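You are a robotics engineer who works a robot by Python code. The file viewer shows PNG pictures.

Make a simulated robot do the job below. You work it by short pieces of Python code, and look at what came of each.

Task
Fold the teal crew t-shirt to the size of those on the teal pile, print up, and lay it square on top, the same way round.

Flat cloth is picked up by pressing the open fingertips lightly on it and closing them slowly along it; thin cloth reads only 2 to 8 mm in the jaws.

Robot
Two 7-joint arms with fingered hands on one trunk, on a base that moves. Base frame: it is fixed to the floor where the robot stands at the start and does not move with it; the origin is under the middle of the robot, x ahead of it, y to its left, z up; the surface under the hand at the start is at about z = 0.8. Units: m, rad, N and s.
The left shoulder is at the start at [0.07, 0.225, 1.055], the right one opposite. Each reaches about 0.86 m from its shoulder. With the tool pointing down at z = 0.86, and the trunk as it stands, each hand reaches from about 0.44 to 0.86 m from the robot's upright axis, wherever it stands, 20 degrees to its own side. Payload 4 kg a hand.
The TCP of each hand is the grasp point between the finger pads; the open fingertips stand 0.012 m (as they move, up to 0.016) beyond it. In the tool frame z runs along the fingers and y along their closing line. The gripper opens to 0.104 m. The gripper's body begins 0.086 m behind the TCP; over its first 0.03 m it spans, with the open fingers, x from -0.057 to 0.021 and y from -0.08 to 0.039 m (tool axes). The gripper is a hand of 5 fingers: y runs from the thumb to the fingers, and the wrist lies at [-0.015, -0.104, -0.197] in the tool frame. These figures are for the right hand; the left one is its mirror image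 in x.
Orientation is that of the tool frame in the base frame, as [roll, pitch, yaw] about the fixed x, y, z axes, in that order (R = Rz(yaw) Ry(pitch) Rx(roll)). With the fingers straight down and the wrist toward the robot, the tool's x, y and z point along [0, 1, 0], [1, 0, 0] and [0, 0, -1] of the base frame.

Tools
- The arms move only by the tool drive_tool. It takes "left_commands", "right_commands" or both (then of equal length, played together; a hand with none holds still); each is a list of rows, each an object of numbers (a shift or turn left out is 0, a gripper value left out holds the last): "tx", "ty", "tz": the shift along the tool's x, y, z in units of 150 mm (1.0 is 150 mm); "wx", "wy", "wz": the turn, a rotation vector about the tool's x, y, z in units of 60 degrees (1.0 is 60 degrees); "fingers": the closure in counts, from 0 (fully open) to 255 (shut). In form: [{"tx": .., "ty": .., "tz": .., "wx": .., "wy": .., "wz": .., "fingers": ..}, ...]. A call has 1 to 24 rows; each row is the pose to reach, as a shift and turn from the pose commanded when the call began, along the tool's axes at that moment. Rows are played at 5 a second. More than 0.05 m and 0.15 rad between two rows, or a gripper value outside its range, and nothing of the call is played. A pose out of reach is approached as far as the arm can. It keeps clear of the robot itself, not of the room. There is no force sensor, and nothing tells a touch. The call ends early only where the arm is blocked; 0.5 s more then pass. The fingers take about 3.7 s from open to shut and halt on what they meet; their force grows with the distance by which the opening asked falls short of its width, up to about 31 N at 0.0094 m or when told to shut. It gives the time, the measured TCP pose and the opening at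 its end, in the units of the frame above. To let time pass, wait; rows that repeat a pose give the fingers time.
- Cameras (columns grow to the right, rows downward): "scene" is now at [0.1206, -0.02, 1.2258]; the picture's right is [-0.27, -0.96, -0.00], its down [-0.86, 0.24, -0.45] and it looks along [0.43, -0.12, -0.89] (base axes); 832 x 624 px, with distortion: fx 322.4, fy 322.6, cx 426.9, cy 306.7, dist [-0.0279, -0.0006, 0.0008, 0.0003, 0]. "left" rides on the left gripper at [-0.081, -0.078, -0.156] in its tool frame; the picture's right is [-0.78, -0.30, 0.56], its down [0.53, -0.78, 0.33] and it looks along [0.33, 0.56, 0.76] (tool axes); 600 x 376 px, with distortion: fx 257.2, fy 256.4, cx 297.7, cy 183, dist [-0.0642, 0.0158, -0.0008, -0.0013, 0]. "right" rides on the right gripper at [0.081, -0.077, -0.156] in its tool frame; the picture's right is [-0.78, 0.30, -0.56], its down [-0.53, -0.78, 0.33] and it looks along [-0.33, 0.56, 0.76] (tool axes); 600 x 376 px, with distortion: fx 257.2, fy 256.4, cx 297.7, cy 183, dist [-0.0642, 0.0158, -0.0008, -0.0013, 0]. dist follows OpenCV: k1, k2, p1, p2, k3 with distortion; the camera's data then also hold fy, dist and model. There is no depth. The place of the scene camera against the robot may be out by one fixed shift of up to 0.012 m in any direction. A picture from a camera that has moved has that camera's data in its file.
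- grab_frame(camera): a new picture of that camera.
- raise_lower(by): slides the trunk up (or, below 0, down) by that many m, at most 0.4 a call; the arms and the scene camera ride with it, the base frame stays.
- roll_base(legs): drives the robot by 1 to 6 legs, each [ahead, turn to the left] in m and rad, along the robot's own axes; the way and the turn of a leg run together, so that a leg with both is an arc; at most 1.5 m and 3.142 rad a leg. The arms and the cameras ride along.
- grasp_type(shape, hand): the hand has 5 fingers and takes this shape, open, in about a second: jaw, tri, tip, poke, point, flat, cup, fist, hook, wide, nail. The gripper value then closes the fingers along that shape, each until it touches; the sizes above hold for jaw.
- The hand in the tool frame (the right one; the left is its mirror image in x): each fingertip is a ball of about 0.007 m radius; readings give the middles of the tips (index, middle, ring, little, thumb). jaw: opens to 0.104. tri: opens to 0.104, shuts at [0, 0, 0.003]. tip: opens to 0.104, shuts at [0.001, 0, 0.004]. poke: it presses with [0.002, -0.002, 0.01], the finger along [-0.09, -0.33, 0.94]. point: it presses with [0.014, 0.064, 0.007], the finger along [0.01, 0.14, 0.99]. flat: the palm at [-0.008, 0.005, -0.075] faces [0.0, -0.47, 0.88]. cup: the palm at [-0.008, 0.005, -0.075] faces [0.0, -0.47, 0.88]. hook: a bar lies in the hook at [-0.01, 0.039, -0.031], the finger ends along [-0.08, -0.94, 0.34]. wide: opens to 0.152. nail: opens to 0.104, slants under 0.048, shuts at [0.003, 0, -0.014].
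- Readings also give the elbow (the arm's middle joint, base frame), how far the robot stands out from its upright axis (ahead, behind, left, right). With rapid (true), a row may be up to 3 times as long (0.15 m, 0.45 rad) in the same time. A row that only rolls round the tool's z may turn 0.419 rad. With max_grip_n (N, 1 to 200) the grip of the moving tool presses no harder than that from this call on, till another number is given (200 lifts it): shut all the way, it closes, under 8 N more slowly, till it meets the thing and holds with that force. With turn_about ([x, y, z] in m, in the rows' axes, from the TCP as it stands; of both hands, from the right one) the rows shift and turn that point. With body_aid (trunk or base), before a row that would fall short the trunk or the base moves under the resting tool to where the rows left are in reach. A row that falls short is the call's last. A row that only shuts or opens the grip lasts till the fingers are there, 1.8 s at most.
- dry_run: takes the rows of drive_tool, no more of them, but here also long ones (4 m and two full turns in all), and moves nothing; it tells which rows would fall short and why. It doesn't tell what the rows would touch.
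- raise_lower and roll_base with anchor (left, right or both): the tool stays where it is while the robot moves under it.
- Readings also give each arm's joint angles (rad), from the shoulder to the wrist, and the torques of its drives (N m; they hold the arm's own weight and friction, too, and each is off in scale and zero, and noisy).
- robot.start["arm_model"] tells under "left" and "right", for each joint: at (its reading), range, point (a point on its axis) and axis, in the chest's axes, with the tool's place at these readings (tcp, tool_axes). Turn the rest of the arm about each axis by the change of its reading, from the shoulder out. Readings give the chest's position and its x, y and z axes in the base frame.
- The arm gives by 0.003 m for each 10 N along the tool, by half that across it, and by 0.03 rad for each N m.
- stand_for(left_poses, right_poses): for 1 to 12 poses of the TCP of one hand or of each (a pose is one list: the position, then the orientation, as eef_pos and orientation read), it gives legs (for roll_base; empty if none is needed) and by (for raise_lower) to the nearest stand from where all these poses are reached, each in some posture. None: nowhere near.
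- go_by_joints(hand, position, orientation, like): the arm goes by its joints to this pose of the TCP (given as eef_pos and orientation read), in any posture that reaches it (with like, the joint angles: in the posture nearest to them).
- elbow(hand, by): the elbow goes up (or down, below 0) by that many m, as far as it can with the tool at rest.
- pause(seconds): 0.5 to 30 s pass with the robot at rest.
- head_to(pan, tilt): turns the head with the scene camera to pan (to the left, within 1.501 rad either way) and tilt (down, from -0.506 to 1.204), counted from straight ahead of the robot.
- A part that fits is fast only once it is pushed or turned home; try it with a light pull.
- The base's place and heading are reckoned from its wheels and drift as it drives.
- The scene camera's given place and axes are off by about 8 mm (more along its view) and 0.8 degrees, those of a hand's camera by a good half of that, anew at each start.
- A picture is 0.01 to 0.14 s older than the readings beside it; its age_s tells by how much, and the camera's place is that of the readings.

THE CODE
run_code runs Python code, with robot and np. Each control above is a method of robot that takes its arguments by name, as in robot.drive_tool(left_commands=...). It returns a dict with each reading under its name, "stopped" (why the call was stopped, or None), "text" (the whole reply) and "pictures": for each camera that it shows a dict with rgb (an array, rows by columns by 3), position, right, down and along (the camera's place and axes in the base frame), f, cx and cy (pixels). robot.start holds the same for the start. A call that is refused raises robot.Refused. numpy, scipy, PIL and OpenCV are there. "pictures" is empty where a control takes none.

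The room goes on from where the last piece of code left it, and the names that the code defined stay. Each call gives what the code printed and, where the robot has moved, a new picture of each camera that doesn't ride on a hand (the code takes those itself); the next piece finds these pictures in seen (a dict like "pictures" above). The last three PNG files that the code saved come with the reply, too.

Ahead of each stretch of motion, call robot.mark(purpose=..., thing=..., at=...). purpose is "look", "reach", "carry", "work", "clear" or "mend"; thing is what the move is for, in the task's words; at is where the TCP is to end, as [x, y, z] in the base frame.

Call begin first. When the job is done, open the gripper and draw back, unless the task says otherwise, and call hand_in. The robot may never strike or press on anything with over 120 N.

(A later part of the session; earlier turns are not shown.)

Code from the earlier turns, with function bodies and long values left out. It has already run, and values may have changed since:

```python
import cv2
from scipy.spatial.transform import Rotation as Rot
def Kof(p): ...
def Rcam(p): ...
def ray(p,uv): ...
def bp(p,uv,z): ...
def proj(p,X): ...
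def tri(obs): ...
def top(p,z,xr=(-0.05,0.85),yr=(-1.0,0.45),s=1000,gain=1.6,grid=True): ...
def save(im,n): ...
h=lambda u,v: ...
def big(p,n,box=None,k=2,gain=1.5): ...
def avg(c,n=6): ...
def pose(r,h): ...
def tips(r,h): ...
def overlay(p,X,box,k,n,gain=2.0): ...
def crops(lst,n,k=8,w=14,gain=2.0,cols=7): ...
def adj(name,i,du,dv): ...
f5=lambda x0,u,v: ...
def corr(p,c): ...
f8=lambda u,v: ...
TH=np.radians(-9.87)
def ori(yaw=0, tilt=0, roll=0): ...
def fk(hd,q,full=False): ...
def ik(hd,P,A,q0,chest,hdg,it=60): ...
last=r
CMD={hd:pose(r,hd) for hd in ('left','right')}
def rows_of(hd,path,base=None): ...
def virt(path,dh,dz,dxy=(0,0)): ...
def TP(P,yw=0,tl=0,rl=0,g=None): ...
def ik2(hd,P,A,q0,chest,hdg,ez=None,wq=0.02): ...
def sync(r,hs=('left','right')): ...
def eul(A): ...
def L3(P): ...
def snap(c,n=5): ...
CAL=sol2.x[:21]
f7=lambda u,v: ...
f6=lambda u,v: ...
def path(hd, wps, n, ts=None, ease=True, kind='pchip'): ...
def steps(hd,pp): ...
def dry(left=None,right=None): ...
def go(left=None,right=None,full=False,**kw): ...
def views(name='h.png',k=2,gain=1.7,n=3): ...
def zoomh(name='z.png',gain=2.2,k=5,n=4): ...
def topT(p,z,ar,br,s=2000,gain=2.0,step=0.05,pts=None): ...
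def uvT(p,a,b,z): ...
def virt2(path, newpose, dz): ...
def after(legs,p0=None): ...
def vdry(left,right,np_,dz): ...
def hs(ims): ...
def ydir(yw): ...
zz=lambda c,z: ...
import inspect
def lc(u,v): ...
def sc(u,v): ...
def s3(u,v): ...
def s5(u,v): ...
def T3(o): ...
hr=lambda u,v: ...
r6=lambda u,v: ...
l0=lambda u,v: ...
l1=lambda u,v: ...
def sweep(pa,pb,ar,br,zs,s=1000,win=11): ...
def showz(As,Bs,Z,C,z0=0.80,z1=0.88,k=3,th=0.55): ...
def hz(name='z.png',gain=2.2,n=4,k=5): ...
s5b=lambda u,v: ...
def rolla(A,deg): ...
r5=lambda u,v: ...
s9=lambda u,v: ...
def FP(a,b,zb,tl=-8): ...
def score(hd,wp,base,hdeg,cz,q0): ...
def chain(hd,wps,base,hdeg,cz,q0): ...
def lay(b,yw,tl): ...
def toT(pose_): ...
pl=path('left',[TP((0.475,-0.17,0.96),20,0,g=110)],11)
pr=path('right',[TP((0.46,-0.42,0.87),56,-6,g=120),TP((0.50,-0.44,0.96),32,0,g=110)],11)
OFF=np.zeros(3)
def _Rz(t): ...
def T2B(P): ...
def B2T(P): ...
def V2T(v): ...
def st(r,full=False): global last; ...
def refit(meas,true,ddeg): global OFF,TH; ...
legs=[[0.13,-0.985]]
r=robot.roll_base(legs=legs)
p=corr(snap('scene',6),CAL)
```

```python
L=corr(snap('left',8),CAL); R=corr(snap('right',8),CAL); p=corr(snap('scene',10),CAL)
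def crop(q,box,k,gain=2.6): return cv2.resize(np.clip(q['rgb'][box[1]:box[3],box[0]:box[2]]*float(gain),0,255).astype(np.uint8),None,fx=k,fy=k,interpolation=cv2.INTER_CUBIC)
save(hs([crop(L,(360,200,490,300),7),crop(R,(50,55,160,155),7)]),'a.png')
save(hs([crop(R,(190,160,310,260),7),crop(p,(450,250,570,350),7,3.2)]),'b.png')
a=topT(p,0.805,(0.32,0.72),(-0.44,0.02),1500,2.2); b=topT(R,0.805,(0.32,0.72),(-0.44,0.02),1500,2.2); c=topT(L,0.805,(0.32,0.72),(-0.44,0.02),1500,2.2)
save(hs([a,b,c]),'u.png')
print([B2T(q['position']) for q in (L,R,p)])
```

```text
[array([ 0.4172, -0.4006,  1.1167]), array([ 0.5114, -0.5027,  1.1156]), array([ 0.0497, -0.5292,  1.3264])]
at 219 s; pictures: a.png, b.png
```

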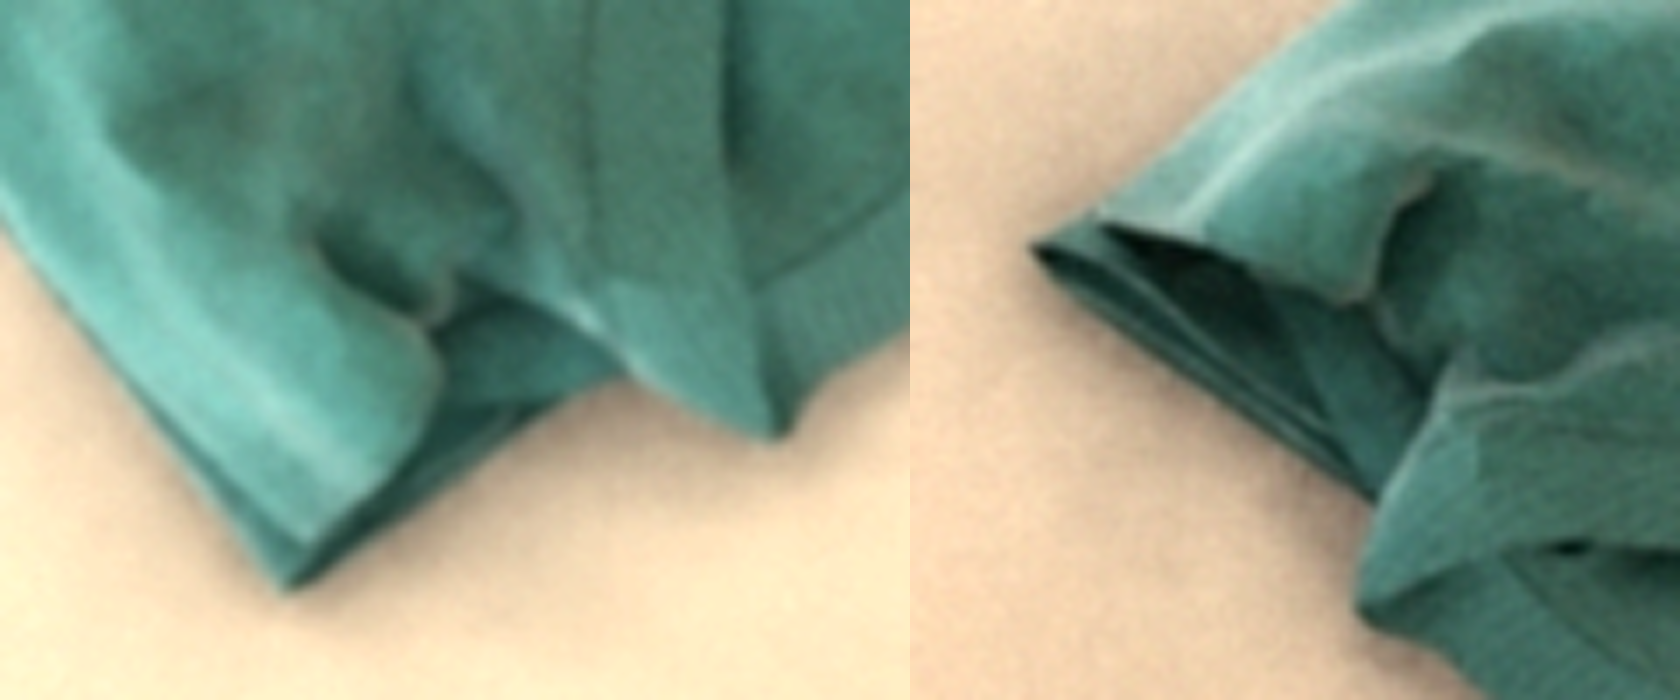

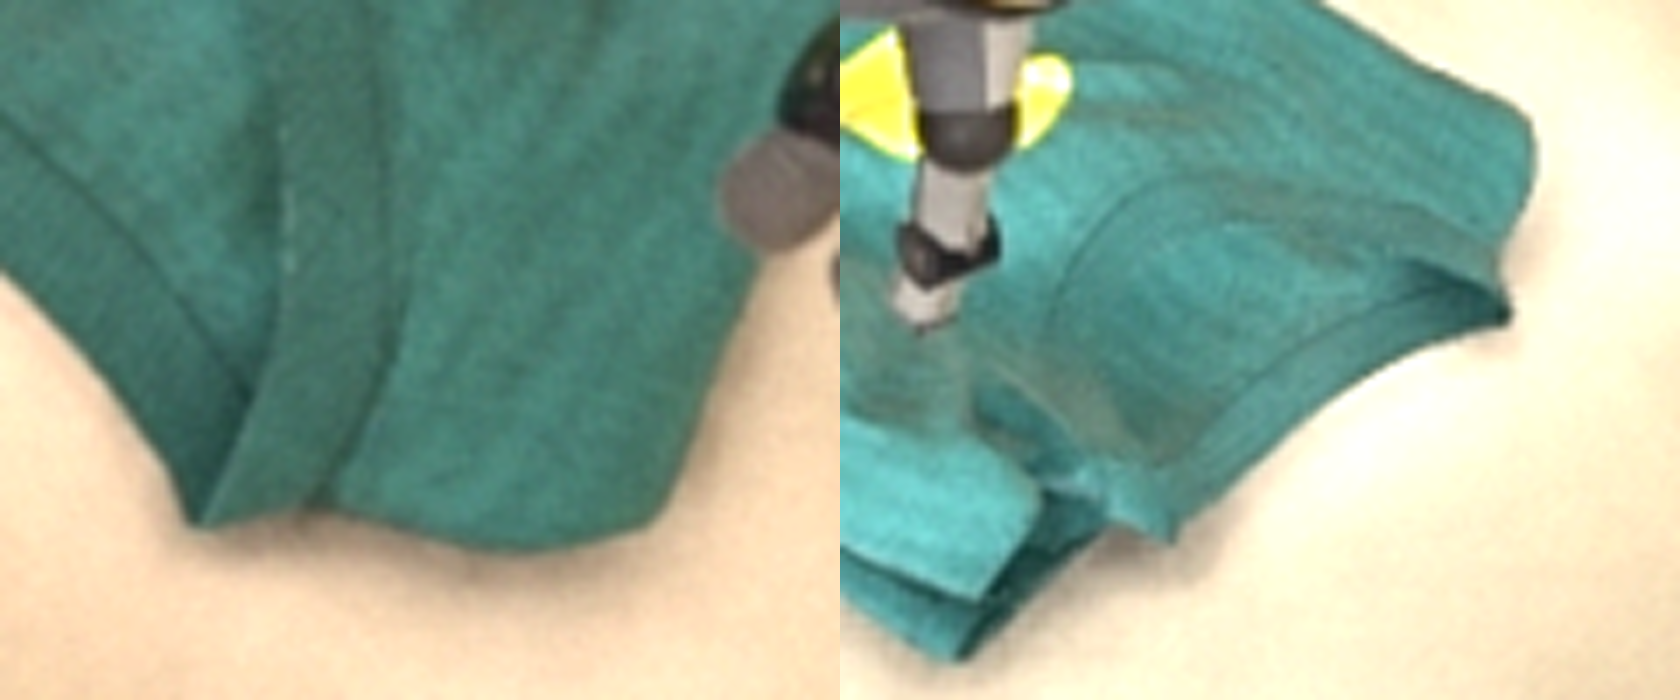

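```python
def cx(box,k,x0=0): return lambda u,v:(box[0]+(u-x0+.5)/k-.5,box[1]+(v+.5)/k-.5)
fL=cx((360,200),7); fR=cx((50,55),7,910); fR2=cx((190,160),7); fS=cx((450,250),7,840)
print('hem corner',T3(tri([(L,fL(287,592)),(R,fR(1028,247)),(p,fS(958,660))])))
print('top corner',T3(tri([(L,fL(312,543)),(R,fR(1098,217)),(p,fS(983,600))])))
print('top sail',T3(tri([(L,fL(440,370)),(R,fR(1352,303)),(p,fS(1040,492))])))
print('near tip',T3(tri([(L,fL(778,440)),(R,fR(1358,608)),(p,fS(1172,543))])))
print('far tip',T3(tri([(R,fR2(198,528)),(p,fS(1512,320))])))
print('far seam',T3(tri([(R,fR2(315,503)),(p,fS(1497,258))])))
print('far corner',T3(tri([(R,fR2(648,525)),(p,fS(1530,125))])))
for z in (0.81,0.82,0.83): print(z,B2T(bp(R,fR2(520,552),z)),B2T(bp(p,fS(1535,160),z)),B2T(bp(R,fR2(648,525),z)),B2T(bp(R,fR2(750,290),z)))
print('hem pt',B2T(bp(R,fR(1370,500),0.802)),B2T(bp(L,fL(540,420),0.802)))
save(hs([a,b,c]),'u.png')
```

```text
hem corner (array([ 0.362, -0.355,  0.81 ]), [0.0005, 0.0009, 0.0005])
top corner (array([ 0.373, -0.354,  0.827]), [0.0001, 0.0001, 0.0001])
top sail (array([ 0.406, -0.348,  0.837]), [0.0018, 0.0014, 0.0007])
near tip (array([ 0.431, -0.379,  0.815]), [0.0004, 0.0007, 0.0007])
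far tip (array([ 0.58 , -0.411,  0.807]), [0.0008, 0.0008])
far seam (array([ 0.596, -0.397,  0.812]), [0.0021, 0.0021])
far corner (array([ 0.655, -0.374,  0.818]), [0.0012, 0.0012])
0.81 [[ 0.6362 -0.3872  0.81  ]] [[ 0.6494 -0.3822  0.81  ]] [[ 0.6594 -0.3692  0.81  ]] [[ 0.6627 -0.3099  0.81  ]]
0.82 [[ 0.6322 -0.391   0.82  ]] [[ 0.6377 -0.385   0.82  ]] [[ 0.6546 -0.3736  0.82  ]] [[ 0.6577 -0.3162  0.82  ]]
0.83 [[ 0.6281 -0.3948  0.83  ]] [[ 0.6261 -0.3879  0.83  ]] [[ 0.6498 -0.3779  0.83  ]] [[ 0.6528 -0.3225  0.83  ]]
hem pt [[ 0.4176 -0.3576  0.802 ]] [[ 0.4083 -0.3567  0.802 ]]
at 219 s; pictures: none, as the robot has not moved
```

```python
hsp=lambda g:0.0595-0.052*g/255
def PF(a,b,z,yw,tl,g):
    # pose with the point between index and middle tips at (a,b,z)
    A=ori(yw,tl); return (T2B((a,b,z))-A@np.array([0,hsp(g),0.004]),A,g)
def thumb(w): return B2T(w[0]+w[1]@np.array([0,-hsp(w[2]),0.003]))
YL,YR=78,88
WL=[PF(0.394,-0.298,0.875,YL,2,80),PF(0.394,-0.298,0.8165,YL,3.5,80),PF(0.394,-0.298,0.815,YL,6,170),PF(0.394,-0.298,0.814,YL,13,215),PF(0.394,-0.298,0.816,YL,14,251)]
WR=[PF(0.630,-0.308,0.875,YR,2,40),PF(0.630,-0.308,0.815,YR,2.5,40),PF(0.630,-0.308,0.814,YR,5,170),PF(0.630,-0.308,0.813,YR,12,215),PF(0.630,-0.308,0.815,YR,14,251)]
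for w in WL+WR: print(B2T(w[0]),thumb(w))
dry(WL,WR)
```

```text
[ 0.385  -0.3404  0.8775] [ 0.376  -0.3825  0.873 ]
[ 0.385  -0.3404  0.8179] [ 0.3761 -0.3824  0.8122]
[ 0.3888 -0.3226  0.8164] [ 0.3837 -0.3464  0.8108]
[ 0.3906 -0.3138  0.8144] [ 0.3876 -0.3281  0.8079]
[ 0.3921 -0.3068  0.8179] [ 0.3906 -0.314   0.8129]
[ 0.6282 -0.3594  0.8772] [ 0.6264 -0.4106  0.8724]
[ 0.6282 -0.3594  0.8168] [ 0.6264 -0.4106  0.8115]
[ 0.6291 -0.3331  0.8158] [ 0.6283 -0.3575  0.8107]
[ 0.6294 -0.3241  0.8137] [ 0.6289 -0.3388  0.8075]
[ 0.6297 -0.317   0.8169] [ 0.6294 -0.3244  0.8119]
every row is in reach
left max step [0.095 0.122]
right max step [0.115 0.122]
at 219 s; pictures: scene
```

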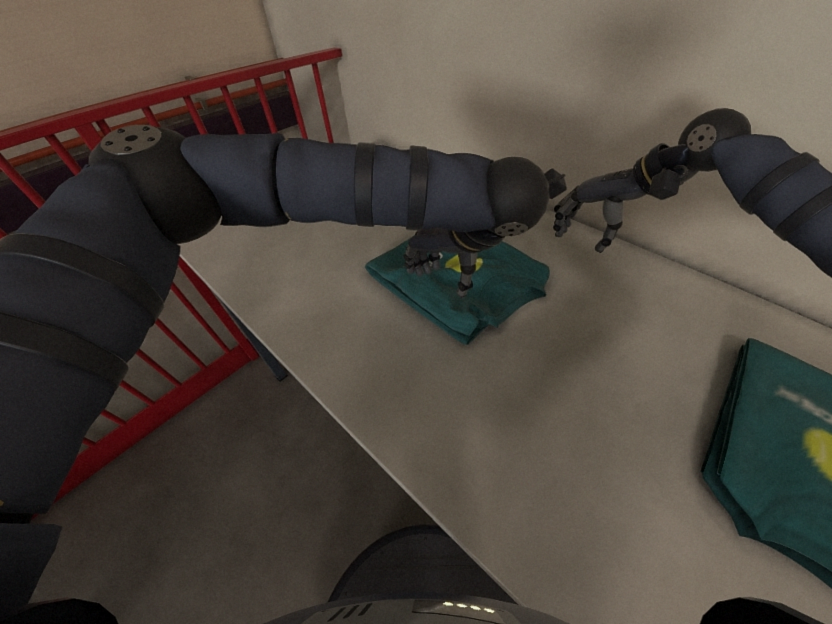

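```python
robot.mark(purpose='reach',thing='teal crew t-shirt',at=[float(x) for x in WL[1][0]])
pl=path('left',[WL[0],PF(0.394,-0.298,0.8175,YL,3.8,80)],14,ts=[0.55,1.0])
pr=path('right',[WR[0],PF(0.630,-0.308,0.816,YR,2.8,40)],14,ts=[0.55,1.0])
dry(pl,pr)
r=go(pl,pr,full=True)
print(B2T(tips(r,'left'))); print(B2T(tips(r,'right')))
def hz(name='z.png',gain=2.3,n=5,k=4):
    ps=[corr(snap(c,n),CAL) for c in ('left','right')]
    ims=[crop(q,(x0,120,x0+230,376),k,gain) for q,x0 in zip(ps,(230,150))]
    save(np.hstack(ims),name); return ps
L,R=hz()
p=corr(snap('scene',8),CAL); save(crop(p,(420,230,600,370),7,3.0),'s.png')
```

```text
every row is in reach
left max step [0.014 0.006]
right max step [0.018 0.01 ]
t 222.6 stopped None base (array([-0.069, -0.614]), np.float64(41.1)) chest z 1.1489
  left T [ 0.3844 -0.3401  0.8194] err [-0.6  0.4  0.8] [ 0.005 -0.001 -0.   ] w 0.0709 elbow [ 0.12 -0.25  1.06] q [1.286, -0.147, -1.688, 1.328, 0.71, -1.827, 2.112]
     tips [[-0.0066, 0.0429, 0.0045], [0.0107, 0.0428, 0.0043], [0.0283, 0.0437, -0.0007], [0.0437, 0.0449, -0.0136], [0.0005, -0.0442, 0.0024]] tq [13.93, -3.59, 5.34, 1.82, -0.46, -0.77, -0.05]
  right T [ 0.6273 -0.3595  0.8188] err [-0.9 -0.   1.3] [-0.005  0.     0.003] w 0.0881 elbow [ 0.45 -0.72  1.05] q [1.168, 0.661, -1.213, 0.949, 1.707, -0.915, -0.747]
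     tips [[0.0058, 0.051, 0.0045], [-0.0103, 0.0515, 0.0046], [-0.0273, 0.0519, 0.0008], [-0.0428, 0.0513, -0.0163], [-0.0012, -0.0504, 0.0025]] tq [17.83, 3.34, 5.57, 2.22, 0.2, 0.61, -0.04]
[[ 0.3998 -0.2993  0.818 ]
 [ 0.3829 -0.2958  0.8182]
 [ 0.3658 -0.2916  0.8232]
 [ 0.3508 -0.2881  0.8362]
 [ 0.3747 -0.3829  0.8138]]
[[ 0.6232 -0.3082  0.8165]
 [ 0.6393 -0.3082  0.8164]
 [ 0.6563 -0.3085  0.8203]
 [ 0.6717 -0.3103  0.8373]
 [ 0.6269 -0.4097  0.8141]]
at 223 s; pictures: scene, z.png, s.png
```

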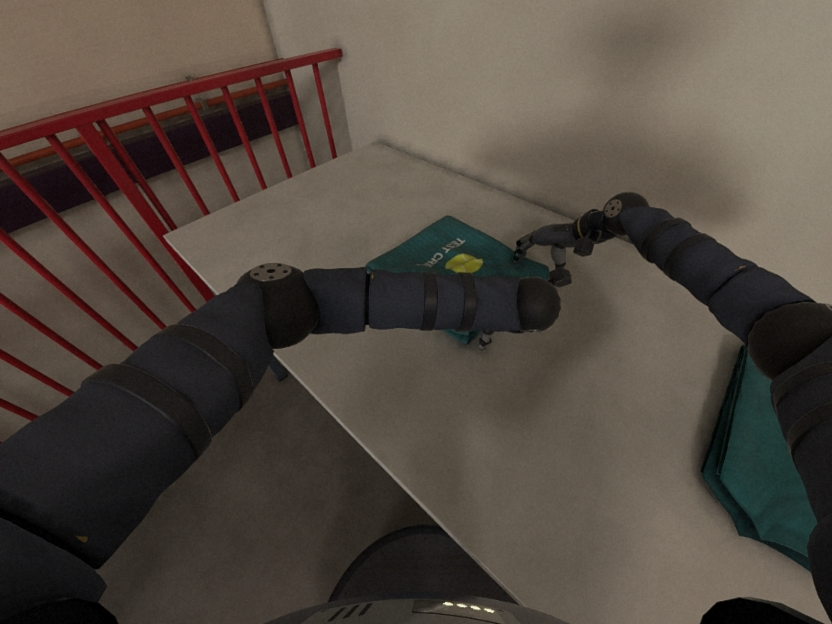

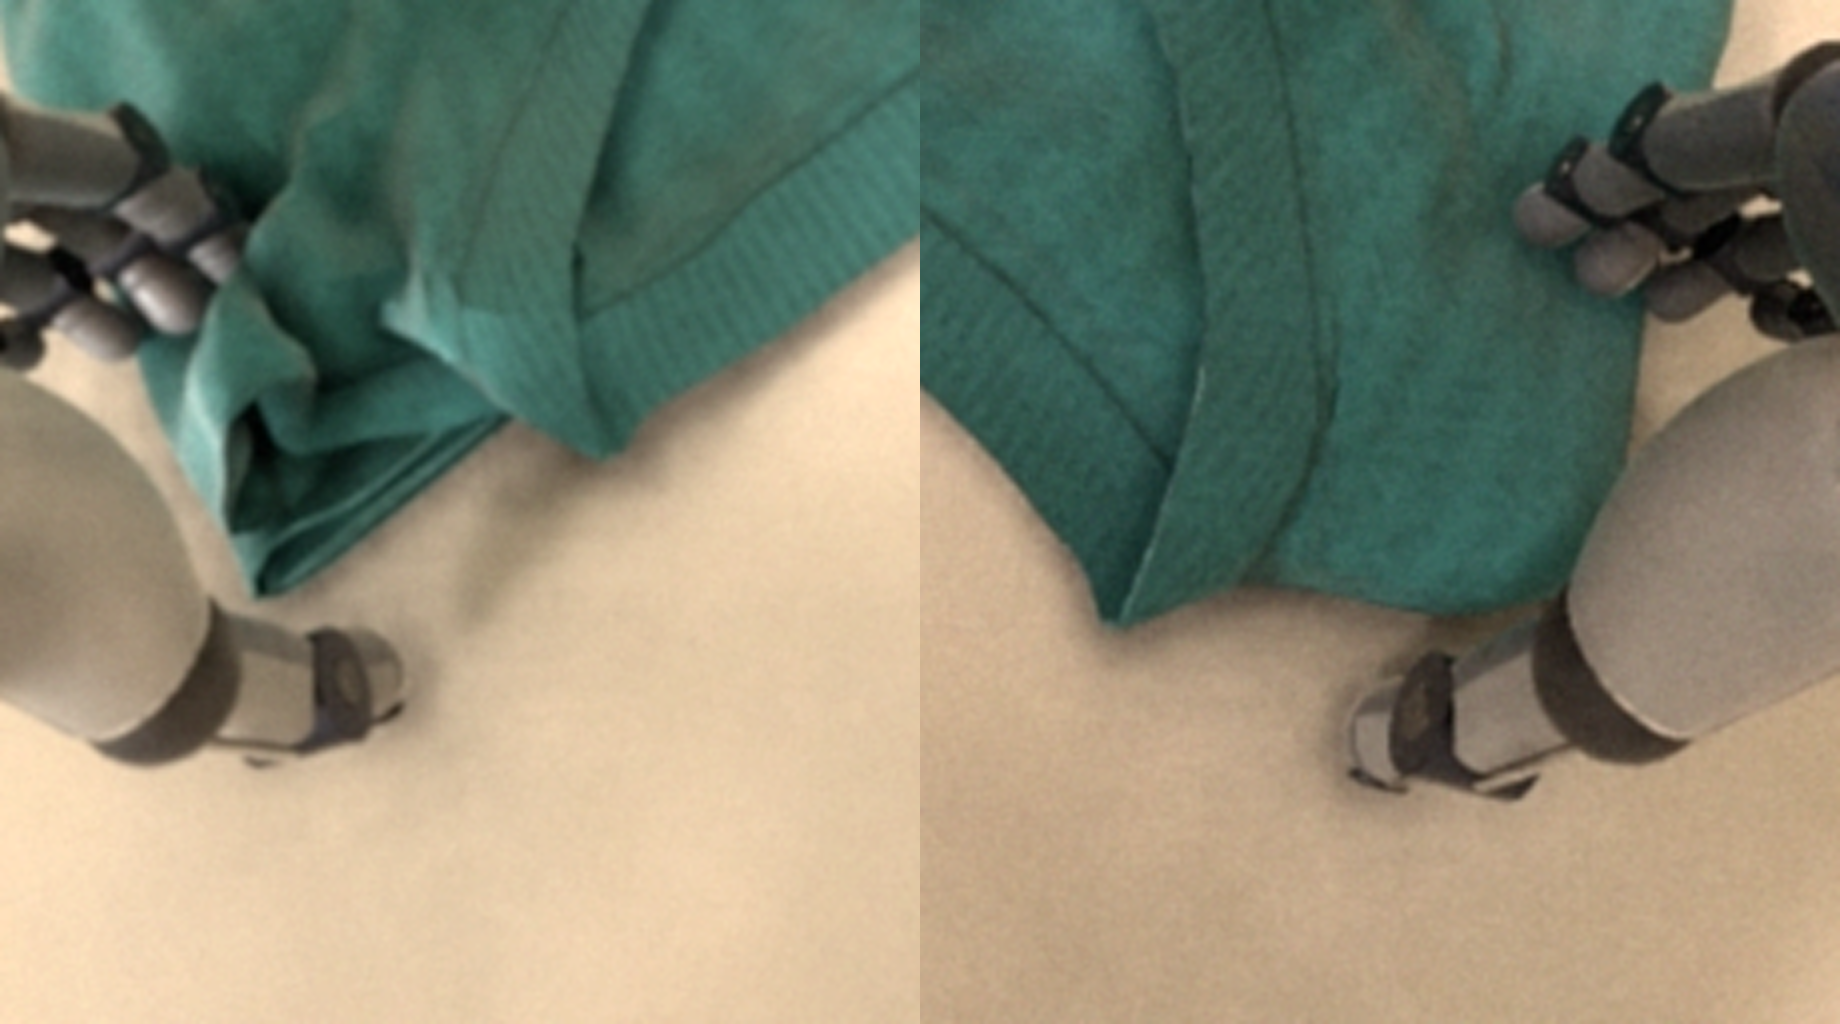

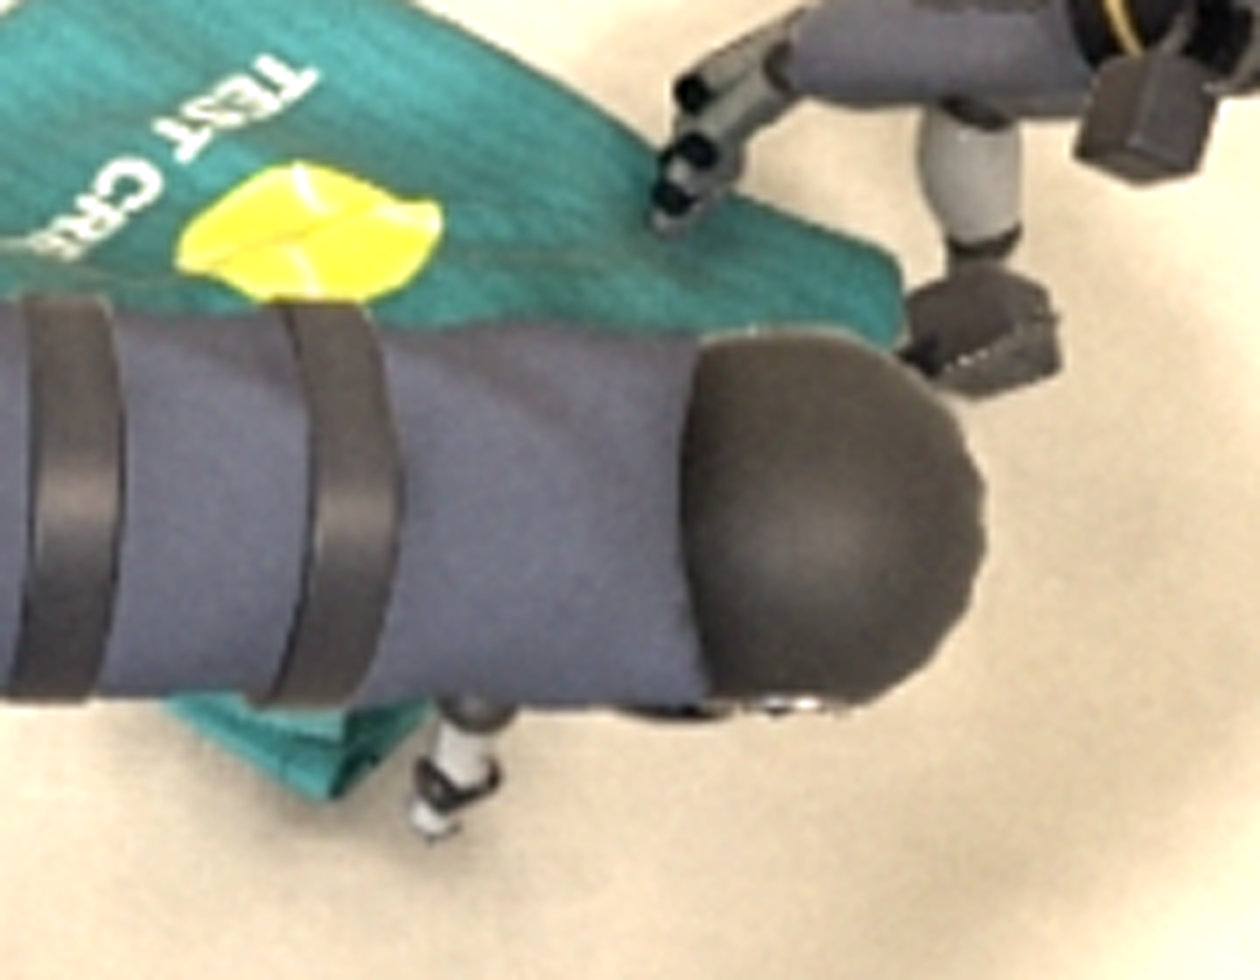

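```python
def PF2(a,b,zf,zt,yw,g):
    # fingertips' centre height zf, thumb's centre height zt
    tl=np.degrees(np.arcsin((zf-zt+0.001)/(2*hsp(g)))); return PF(a,b,zf,yw,tl,g)
wl=[PF2(0.394,-0.298,0.8155,0.8105,YL,95),PF2(0.394,-0.298,0.815,0.810,YL,135),PF2(0.394,-0.298,0.8145,0.8085,YL,168)]
wr=[PF2(0.630,-0.308,0.8125,0.8065,YR,62),PF2(0.630,-0.308,0.8125,0.8075,YR,125),PF2(0.630,-0.308,0.8125,0.8075,YR,168)]
pl=path('left',wl,14,ts=[0.25,0.68,1.0],ease=False); pr=path('right',wr,14,ts=[0.25,0.68,1.0],ease=False)
for w in wl+wr: print(thumb(w),end=' ')
r=go(pl,pr,full=True)
print(B2T(tips(r,'left'))); print(B2T(tips(r,'right')))
L,R=hz()
```

```text
[ 0.3773 -0.3764  0.8105] [ 0.3807 -0.3604  0.81  ] [ 0.3836 -0.347   0.8085] [ 0.6267 -0.4015  0.8065] [ 0.6276 -0.3758  0.8075] [ 0.6282 -0.3582  0.8075] t 225.9 stopped None base (array([-0.069, -0.614]), np.float64(41.1)) chest z 1.1484
  left T [ 0.3882 -0.3225  0.8169] err [-0.4  0.5  1.9] [ 0.    -0.002  0.   ] w 0.0313 elbow [ 0.11 -0.25  1.05] q [1.274, -0.143, -1.703, 1.307, 0.639, -1.834, 2.098]
     tips [[-0.0068, 0.0206, 0.0026], [0.0107, 0.0229, 0.0032], [0.0275, 0.0204, -0.0001], [0.0429, 0.0222, -0.0123], [-0.0014, -0.0146, 0.0008]] tq [13.59, -3.81, 5.5, 2.26, -0.27, -0.71, -0.11]
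  right T [ 0.6288 -0.3322  0.8167] err [-0.3  1.3  3.2] [ 0.002 -0.    -0.002] w 0.0231 elbow [ 0.44 -0.7   1.04] q [1.145, 0.602, -1.162, 0.878, 1.737, -0.866, -0.815]
     tips [[0.0059, 0.016, 0.0038], [-0.0112, 0.0184, 0.003], [-0.0271, 0.0149, -0.0006], [-0.0424, 0.017, -0.0116], [0.001, -0.0123, 0.0011]] tq [16.69, 2.53, 4.04, 1.44, -0.05, 0.25, -0.15]
[[ 0.3992 -0.3036  0.8172]
 [ 0.3826 -0.2976  0.8169]
 [ 0.3655 -0.297   0.8198]
 [ 0.3504 -0.2937  0.8321]
 [ 0.3866 -0.3368  0.8141]]
[[ 0.6235 -0.3157  0.8149]
 [ 0.6406 -0.314   0.8159]
 [ 0.6564 -0.3185  0.8191]
 [ 0.6717 -0.3183  0.8303]
 [ 0.6273 -0.3443  0.8141]]
at 226 s; pictures: scene, z.png
```

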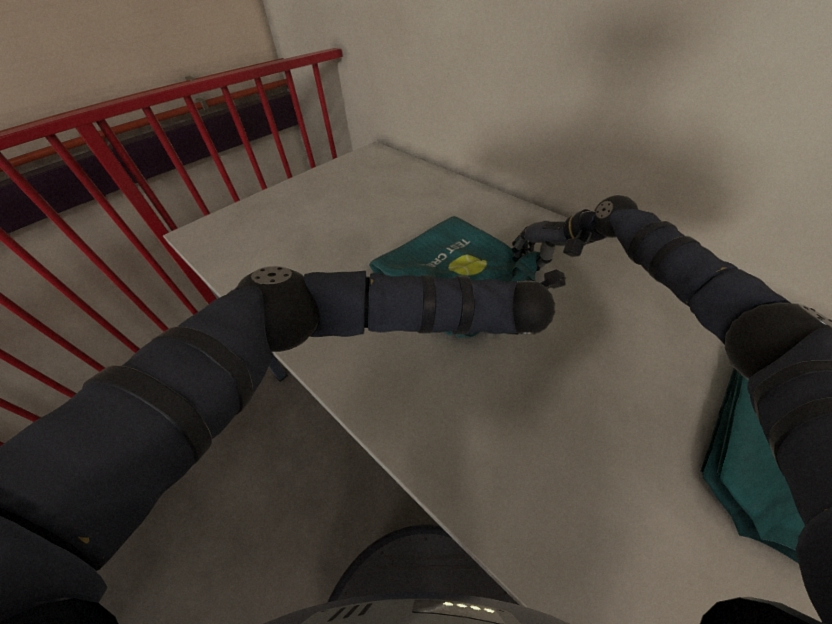

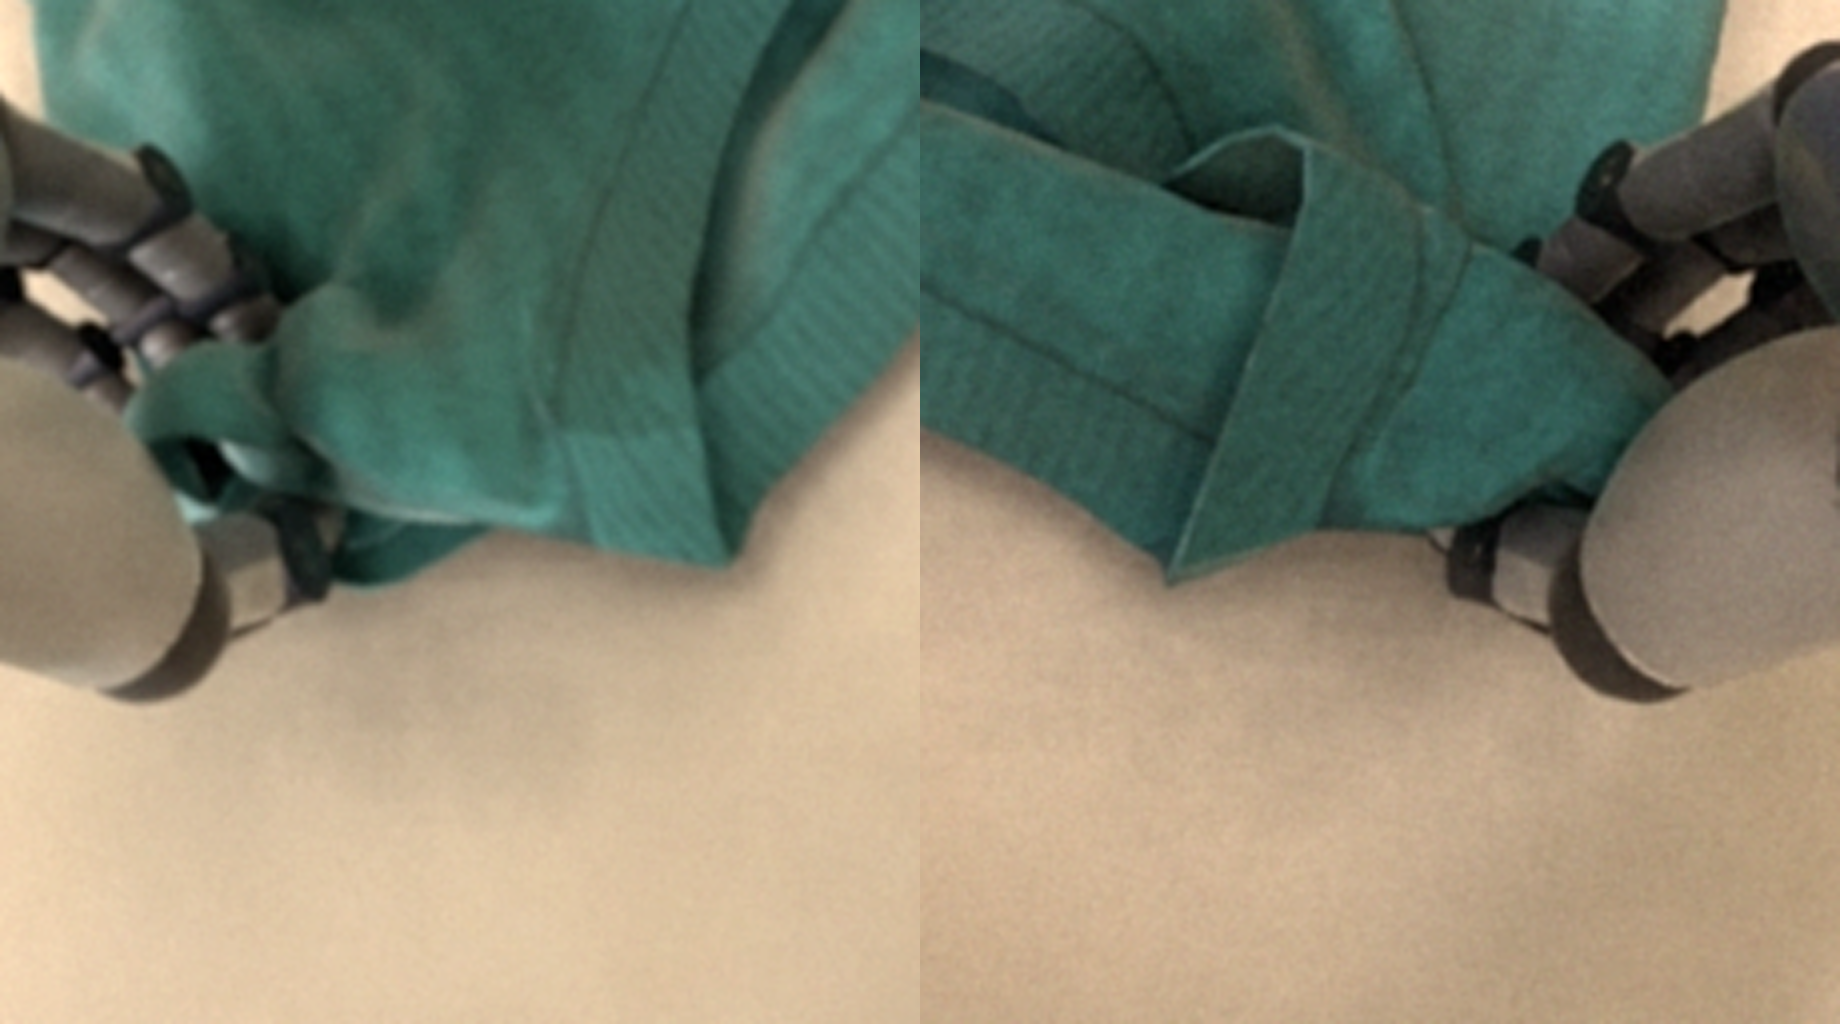

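```python
wl=[TP((0.389,-0.321,0.8120),YL,17,g=172),TP((0.390,-0.317,0.8120),YL,19,g=210)]
wr=[TP((0.629,-0.331,0.8112),YR,17,g=172),TP((0.629,-0.328,0.8112),YR,19,g=210)]
pl=path('left',wl,9,ts=[0.4,1.0],ease=False); pr=path('right',wr,9,ts=[0.4,1.0],ease=False)
dry(pl,pr)
r=go(pl,pr,full=True)
print(B2T(tips(r,'left'))); print(B2T(tips(r,'right')))
L,R=hz()
```

```text
every row is in reach
left max step [0.001 0.058]
right max step [0.001 0.066]
t 228.7 stopped None base (array([-0.069, -0.614]), np.float64(41.1)) chest z 1.149
  left T [ 0.3895 -0.317   0.8146] err [-0.5  0.   2.6] [ 0.003 -0.008  0.   ] w 0.0184 elbow [ 0.11 -0.27  1.02] q [1.157, -0.188, -1.684, 1.265, 0.34, -1.946, 2.046]
     tips [[-0.0062, 0.016, 0.0031], [0.0106, 0.0163, 0.0033], [0.0276, 0.0139, 0.0006], [0.0431, 0.016, -0.0124], [-0.0023, -0.0049, -0.0008]] tq [12.03, -3.86, 5.4, 1.92, -0.19, -0.48, -0.14]
  right T [ 0.6283 -0.3269  0.8148] err [-0.7  1.1  3.6] [ 0.002 -0.002 -0.003] w 0.017 elbow [ 0.43 -0.72  1.01] q [1.007, 0.635, -1.007, 0.922, 1.892, -0.754, -1.028]
     tips [[0.0059, 0.016, 0.0038], [-0.0107, 0.0158, 0.0031], [-0.0272, 0.0127, 0.0], [-0.043, 0.0141, -0.0124], [0.0013, -0.006, 0.0]] tq [15.72, 4.24, 4.02, 2.19, 0.04, 0.42, -0.13]
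[[ 0.3989 -0.3025  0.817 ]
 [ 0.3825 -0.2986  0.8168]
 [ 0.3652 -0.2982  0.8184]
 [ 0.3495 -0.2972  0.8313]
 [ 0.3907 -0.3222  0.8138]]
[[ 0.6231 -0.3103  0.8164]
 [ 0.6396 -0.3113  0.8171]
 [ 0.656  -0.3159  0.819 ]
 [ 0.6716 -0.3192  0.8312]
 [ 0.6268 -0.3325  0.8128]]
at 229 s; pictures: scene, z.png
```

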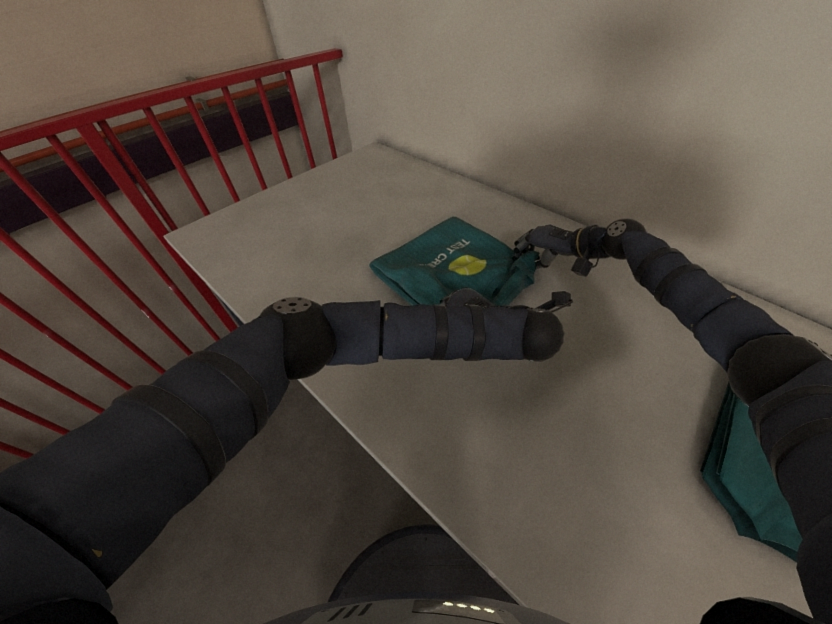

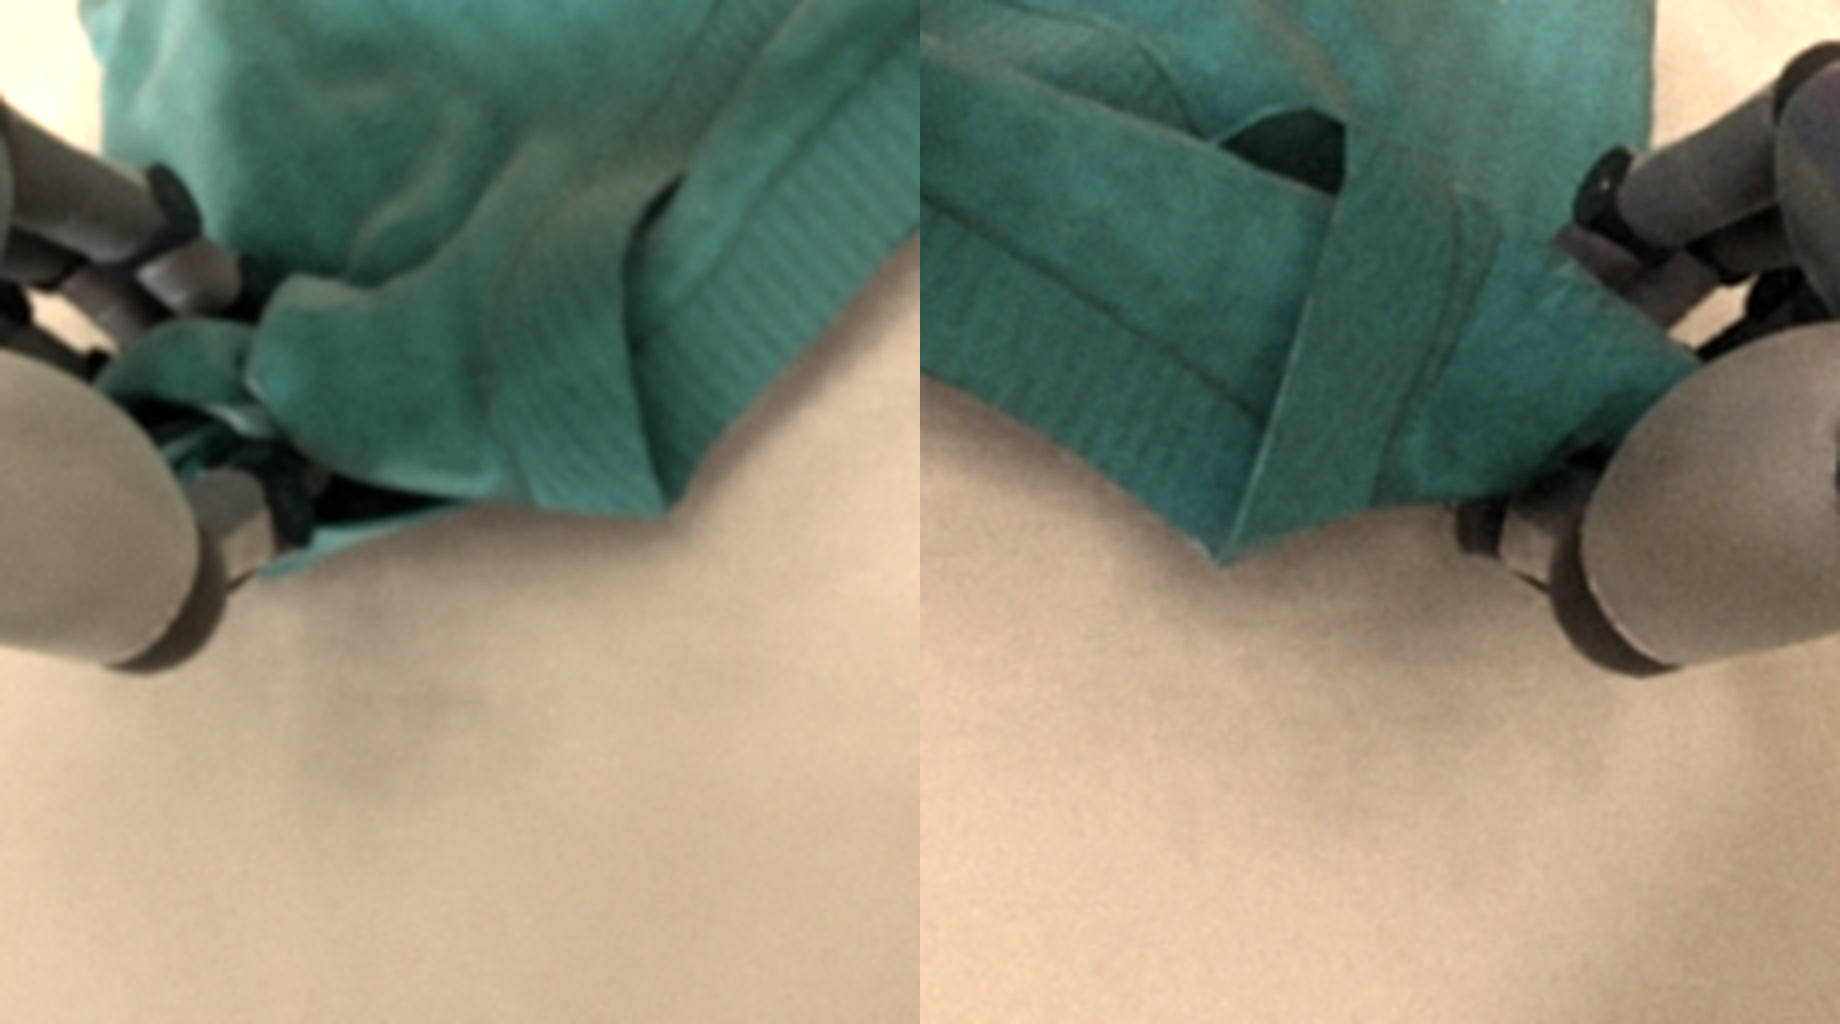

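```python
pl=path('left',[TP((0.390,-0.316,0.8135),YL,17,g=240),TP((0.390,-0.316,0.8155),YL,15,g=251)],6,ts=[0.6,1.0],ease=False)
pr=path('right',[TP((0.629,-0.327,0.8130),YR,17,g=240),TP((0.629,-0.327,0.8155),YR,15,g=251)],6,ts=[0.6,1.0],ease=False)
pl+=[(pl[-1][0],pl[-1][1],252)]; pr+=[(pr[-1][0],pr[-1][1],252)]
r=go(pl,pr,full=True)
robot.mark(purpose='carry',thing='teal crew t-shirt',at=[float(x) for x in T2B((0.388,-0.316,0.89))])
pl=path('left',[TP((0.388,-0.316,0.89),YL,8,g=253)],7)
pr=path('right',[TP((0.631,-0.327,0.89),YR,10,g=253)],7)
dry(pl,pr)
r=go(pl,pr,full=True)
L,R=views(n=4,gain=2.0)
p=corr(snap('scene',8),CAL); save(crop(p,(350,190,600,370),5,3.0),'s.png')
```

```text
t 231.4 stopped None base (array([-0.069, -0.614]), np.float64(41.1)) chest z 1.149
  left T [ 0.389  -0.3154  0.8176] err [-1.   0.6  2.1] [ 0.004 -0.003  0.004] w 0.0077 elbow [ 0.11 -0.26  1.02] q [1.161, -0.164, -1.634, 1.286, 0.38, -1.932, 2.018]
     tips [[-0.0099, 0.0139, 0.0055], [0.0107, 0.0124, 0.0029], [0.0281, 0.0072, 0.0011], [0.0434, 0.0086, -0.0116], [-0.0052, -0.0038, 0.0003]] tq [11.89, -5.35, 4.94, 2.05, -0.3, -0.39, -0.07]
  right T [ 0.6282 -0.3263  0.8176] err [-0.8  0.7  2.1] [0.005 0.002 0.002] w 0.0092 elbow [ 0.44 -0.71  1.02] q [1.056, 0.623, -1.054, 0.906, 1.838, -0.792, -0.953]
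     tips [[0.0014, 0.0129, 0.003], [-0.011, 0.0112, 0.0043], [-0.0268, 0.0069, 0.0009], [-0.0431, 0.0085, -0.0117], [0.0005, -0.0077, 0.0011]] tq [17.26, 3.66, 4.24, 1.94, 0.11, 0.39, -0.03]
every row is in reach
left max step [0.013 0.022]
right max step [0.013 0.016]
t 233.8 stopped None base (array([-0.069, -0.614]), np.float64(41.1)) chest z 1.1487
  left T [ 0.3881 -0.3155  0.8901] err [0.1 0.5 0.1] [ 0.005  0.001 -0.002] w 0.0054 elbow [ 0.12 -0.23  1.08] q [1.363, -0.11, -1.581, 1.4, 0.672, -1.958, 2.021]
     tips [[-0.0044, 0.015, 0.0049], [0.0126, 0.0096, 0.0027], [0.0271, 0.0048, 0.0005], [0.0418, 0.0064, -0.012], [-0.0041, -0.0029, 0.0012]] tq [15.14, -3.62, 6.61, 1.82, -0.93, -0.86, -0.1]
  right T [ 0.6308 -0.3266  0.8901] err [-0.2  0.4  0.1] [0.    0.005 0.001] w 0.0077 elbow [ 0.45 -0.71  1.07] q [1.244, 0.665, -1.175, 0.983, 1.765, -0.911, -0.728]
     tips [[0.0008, 0.0144, 0.004], [-0.011, 0.0112, 0.0043], [-0.0273, 0.0057, 0.0011], [-0.0434, 0.0085, -0.0117], [0.0005, -0.0077, 0.0011]] tq [19.93, 2.64, 6.05, 2.03, 0.44, 0.87, -0.01]
at 234 s; pictures: scene, h.png, s.png
```

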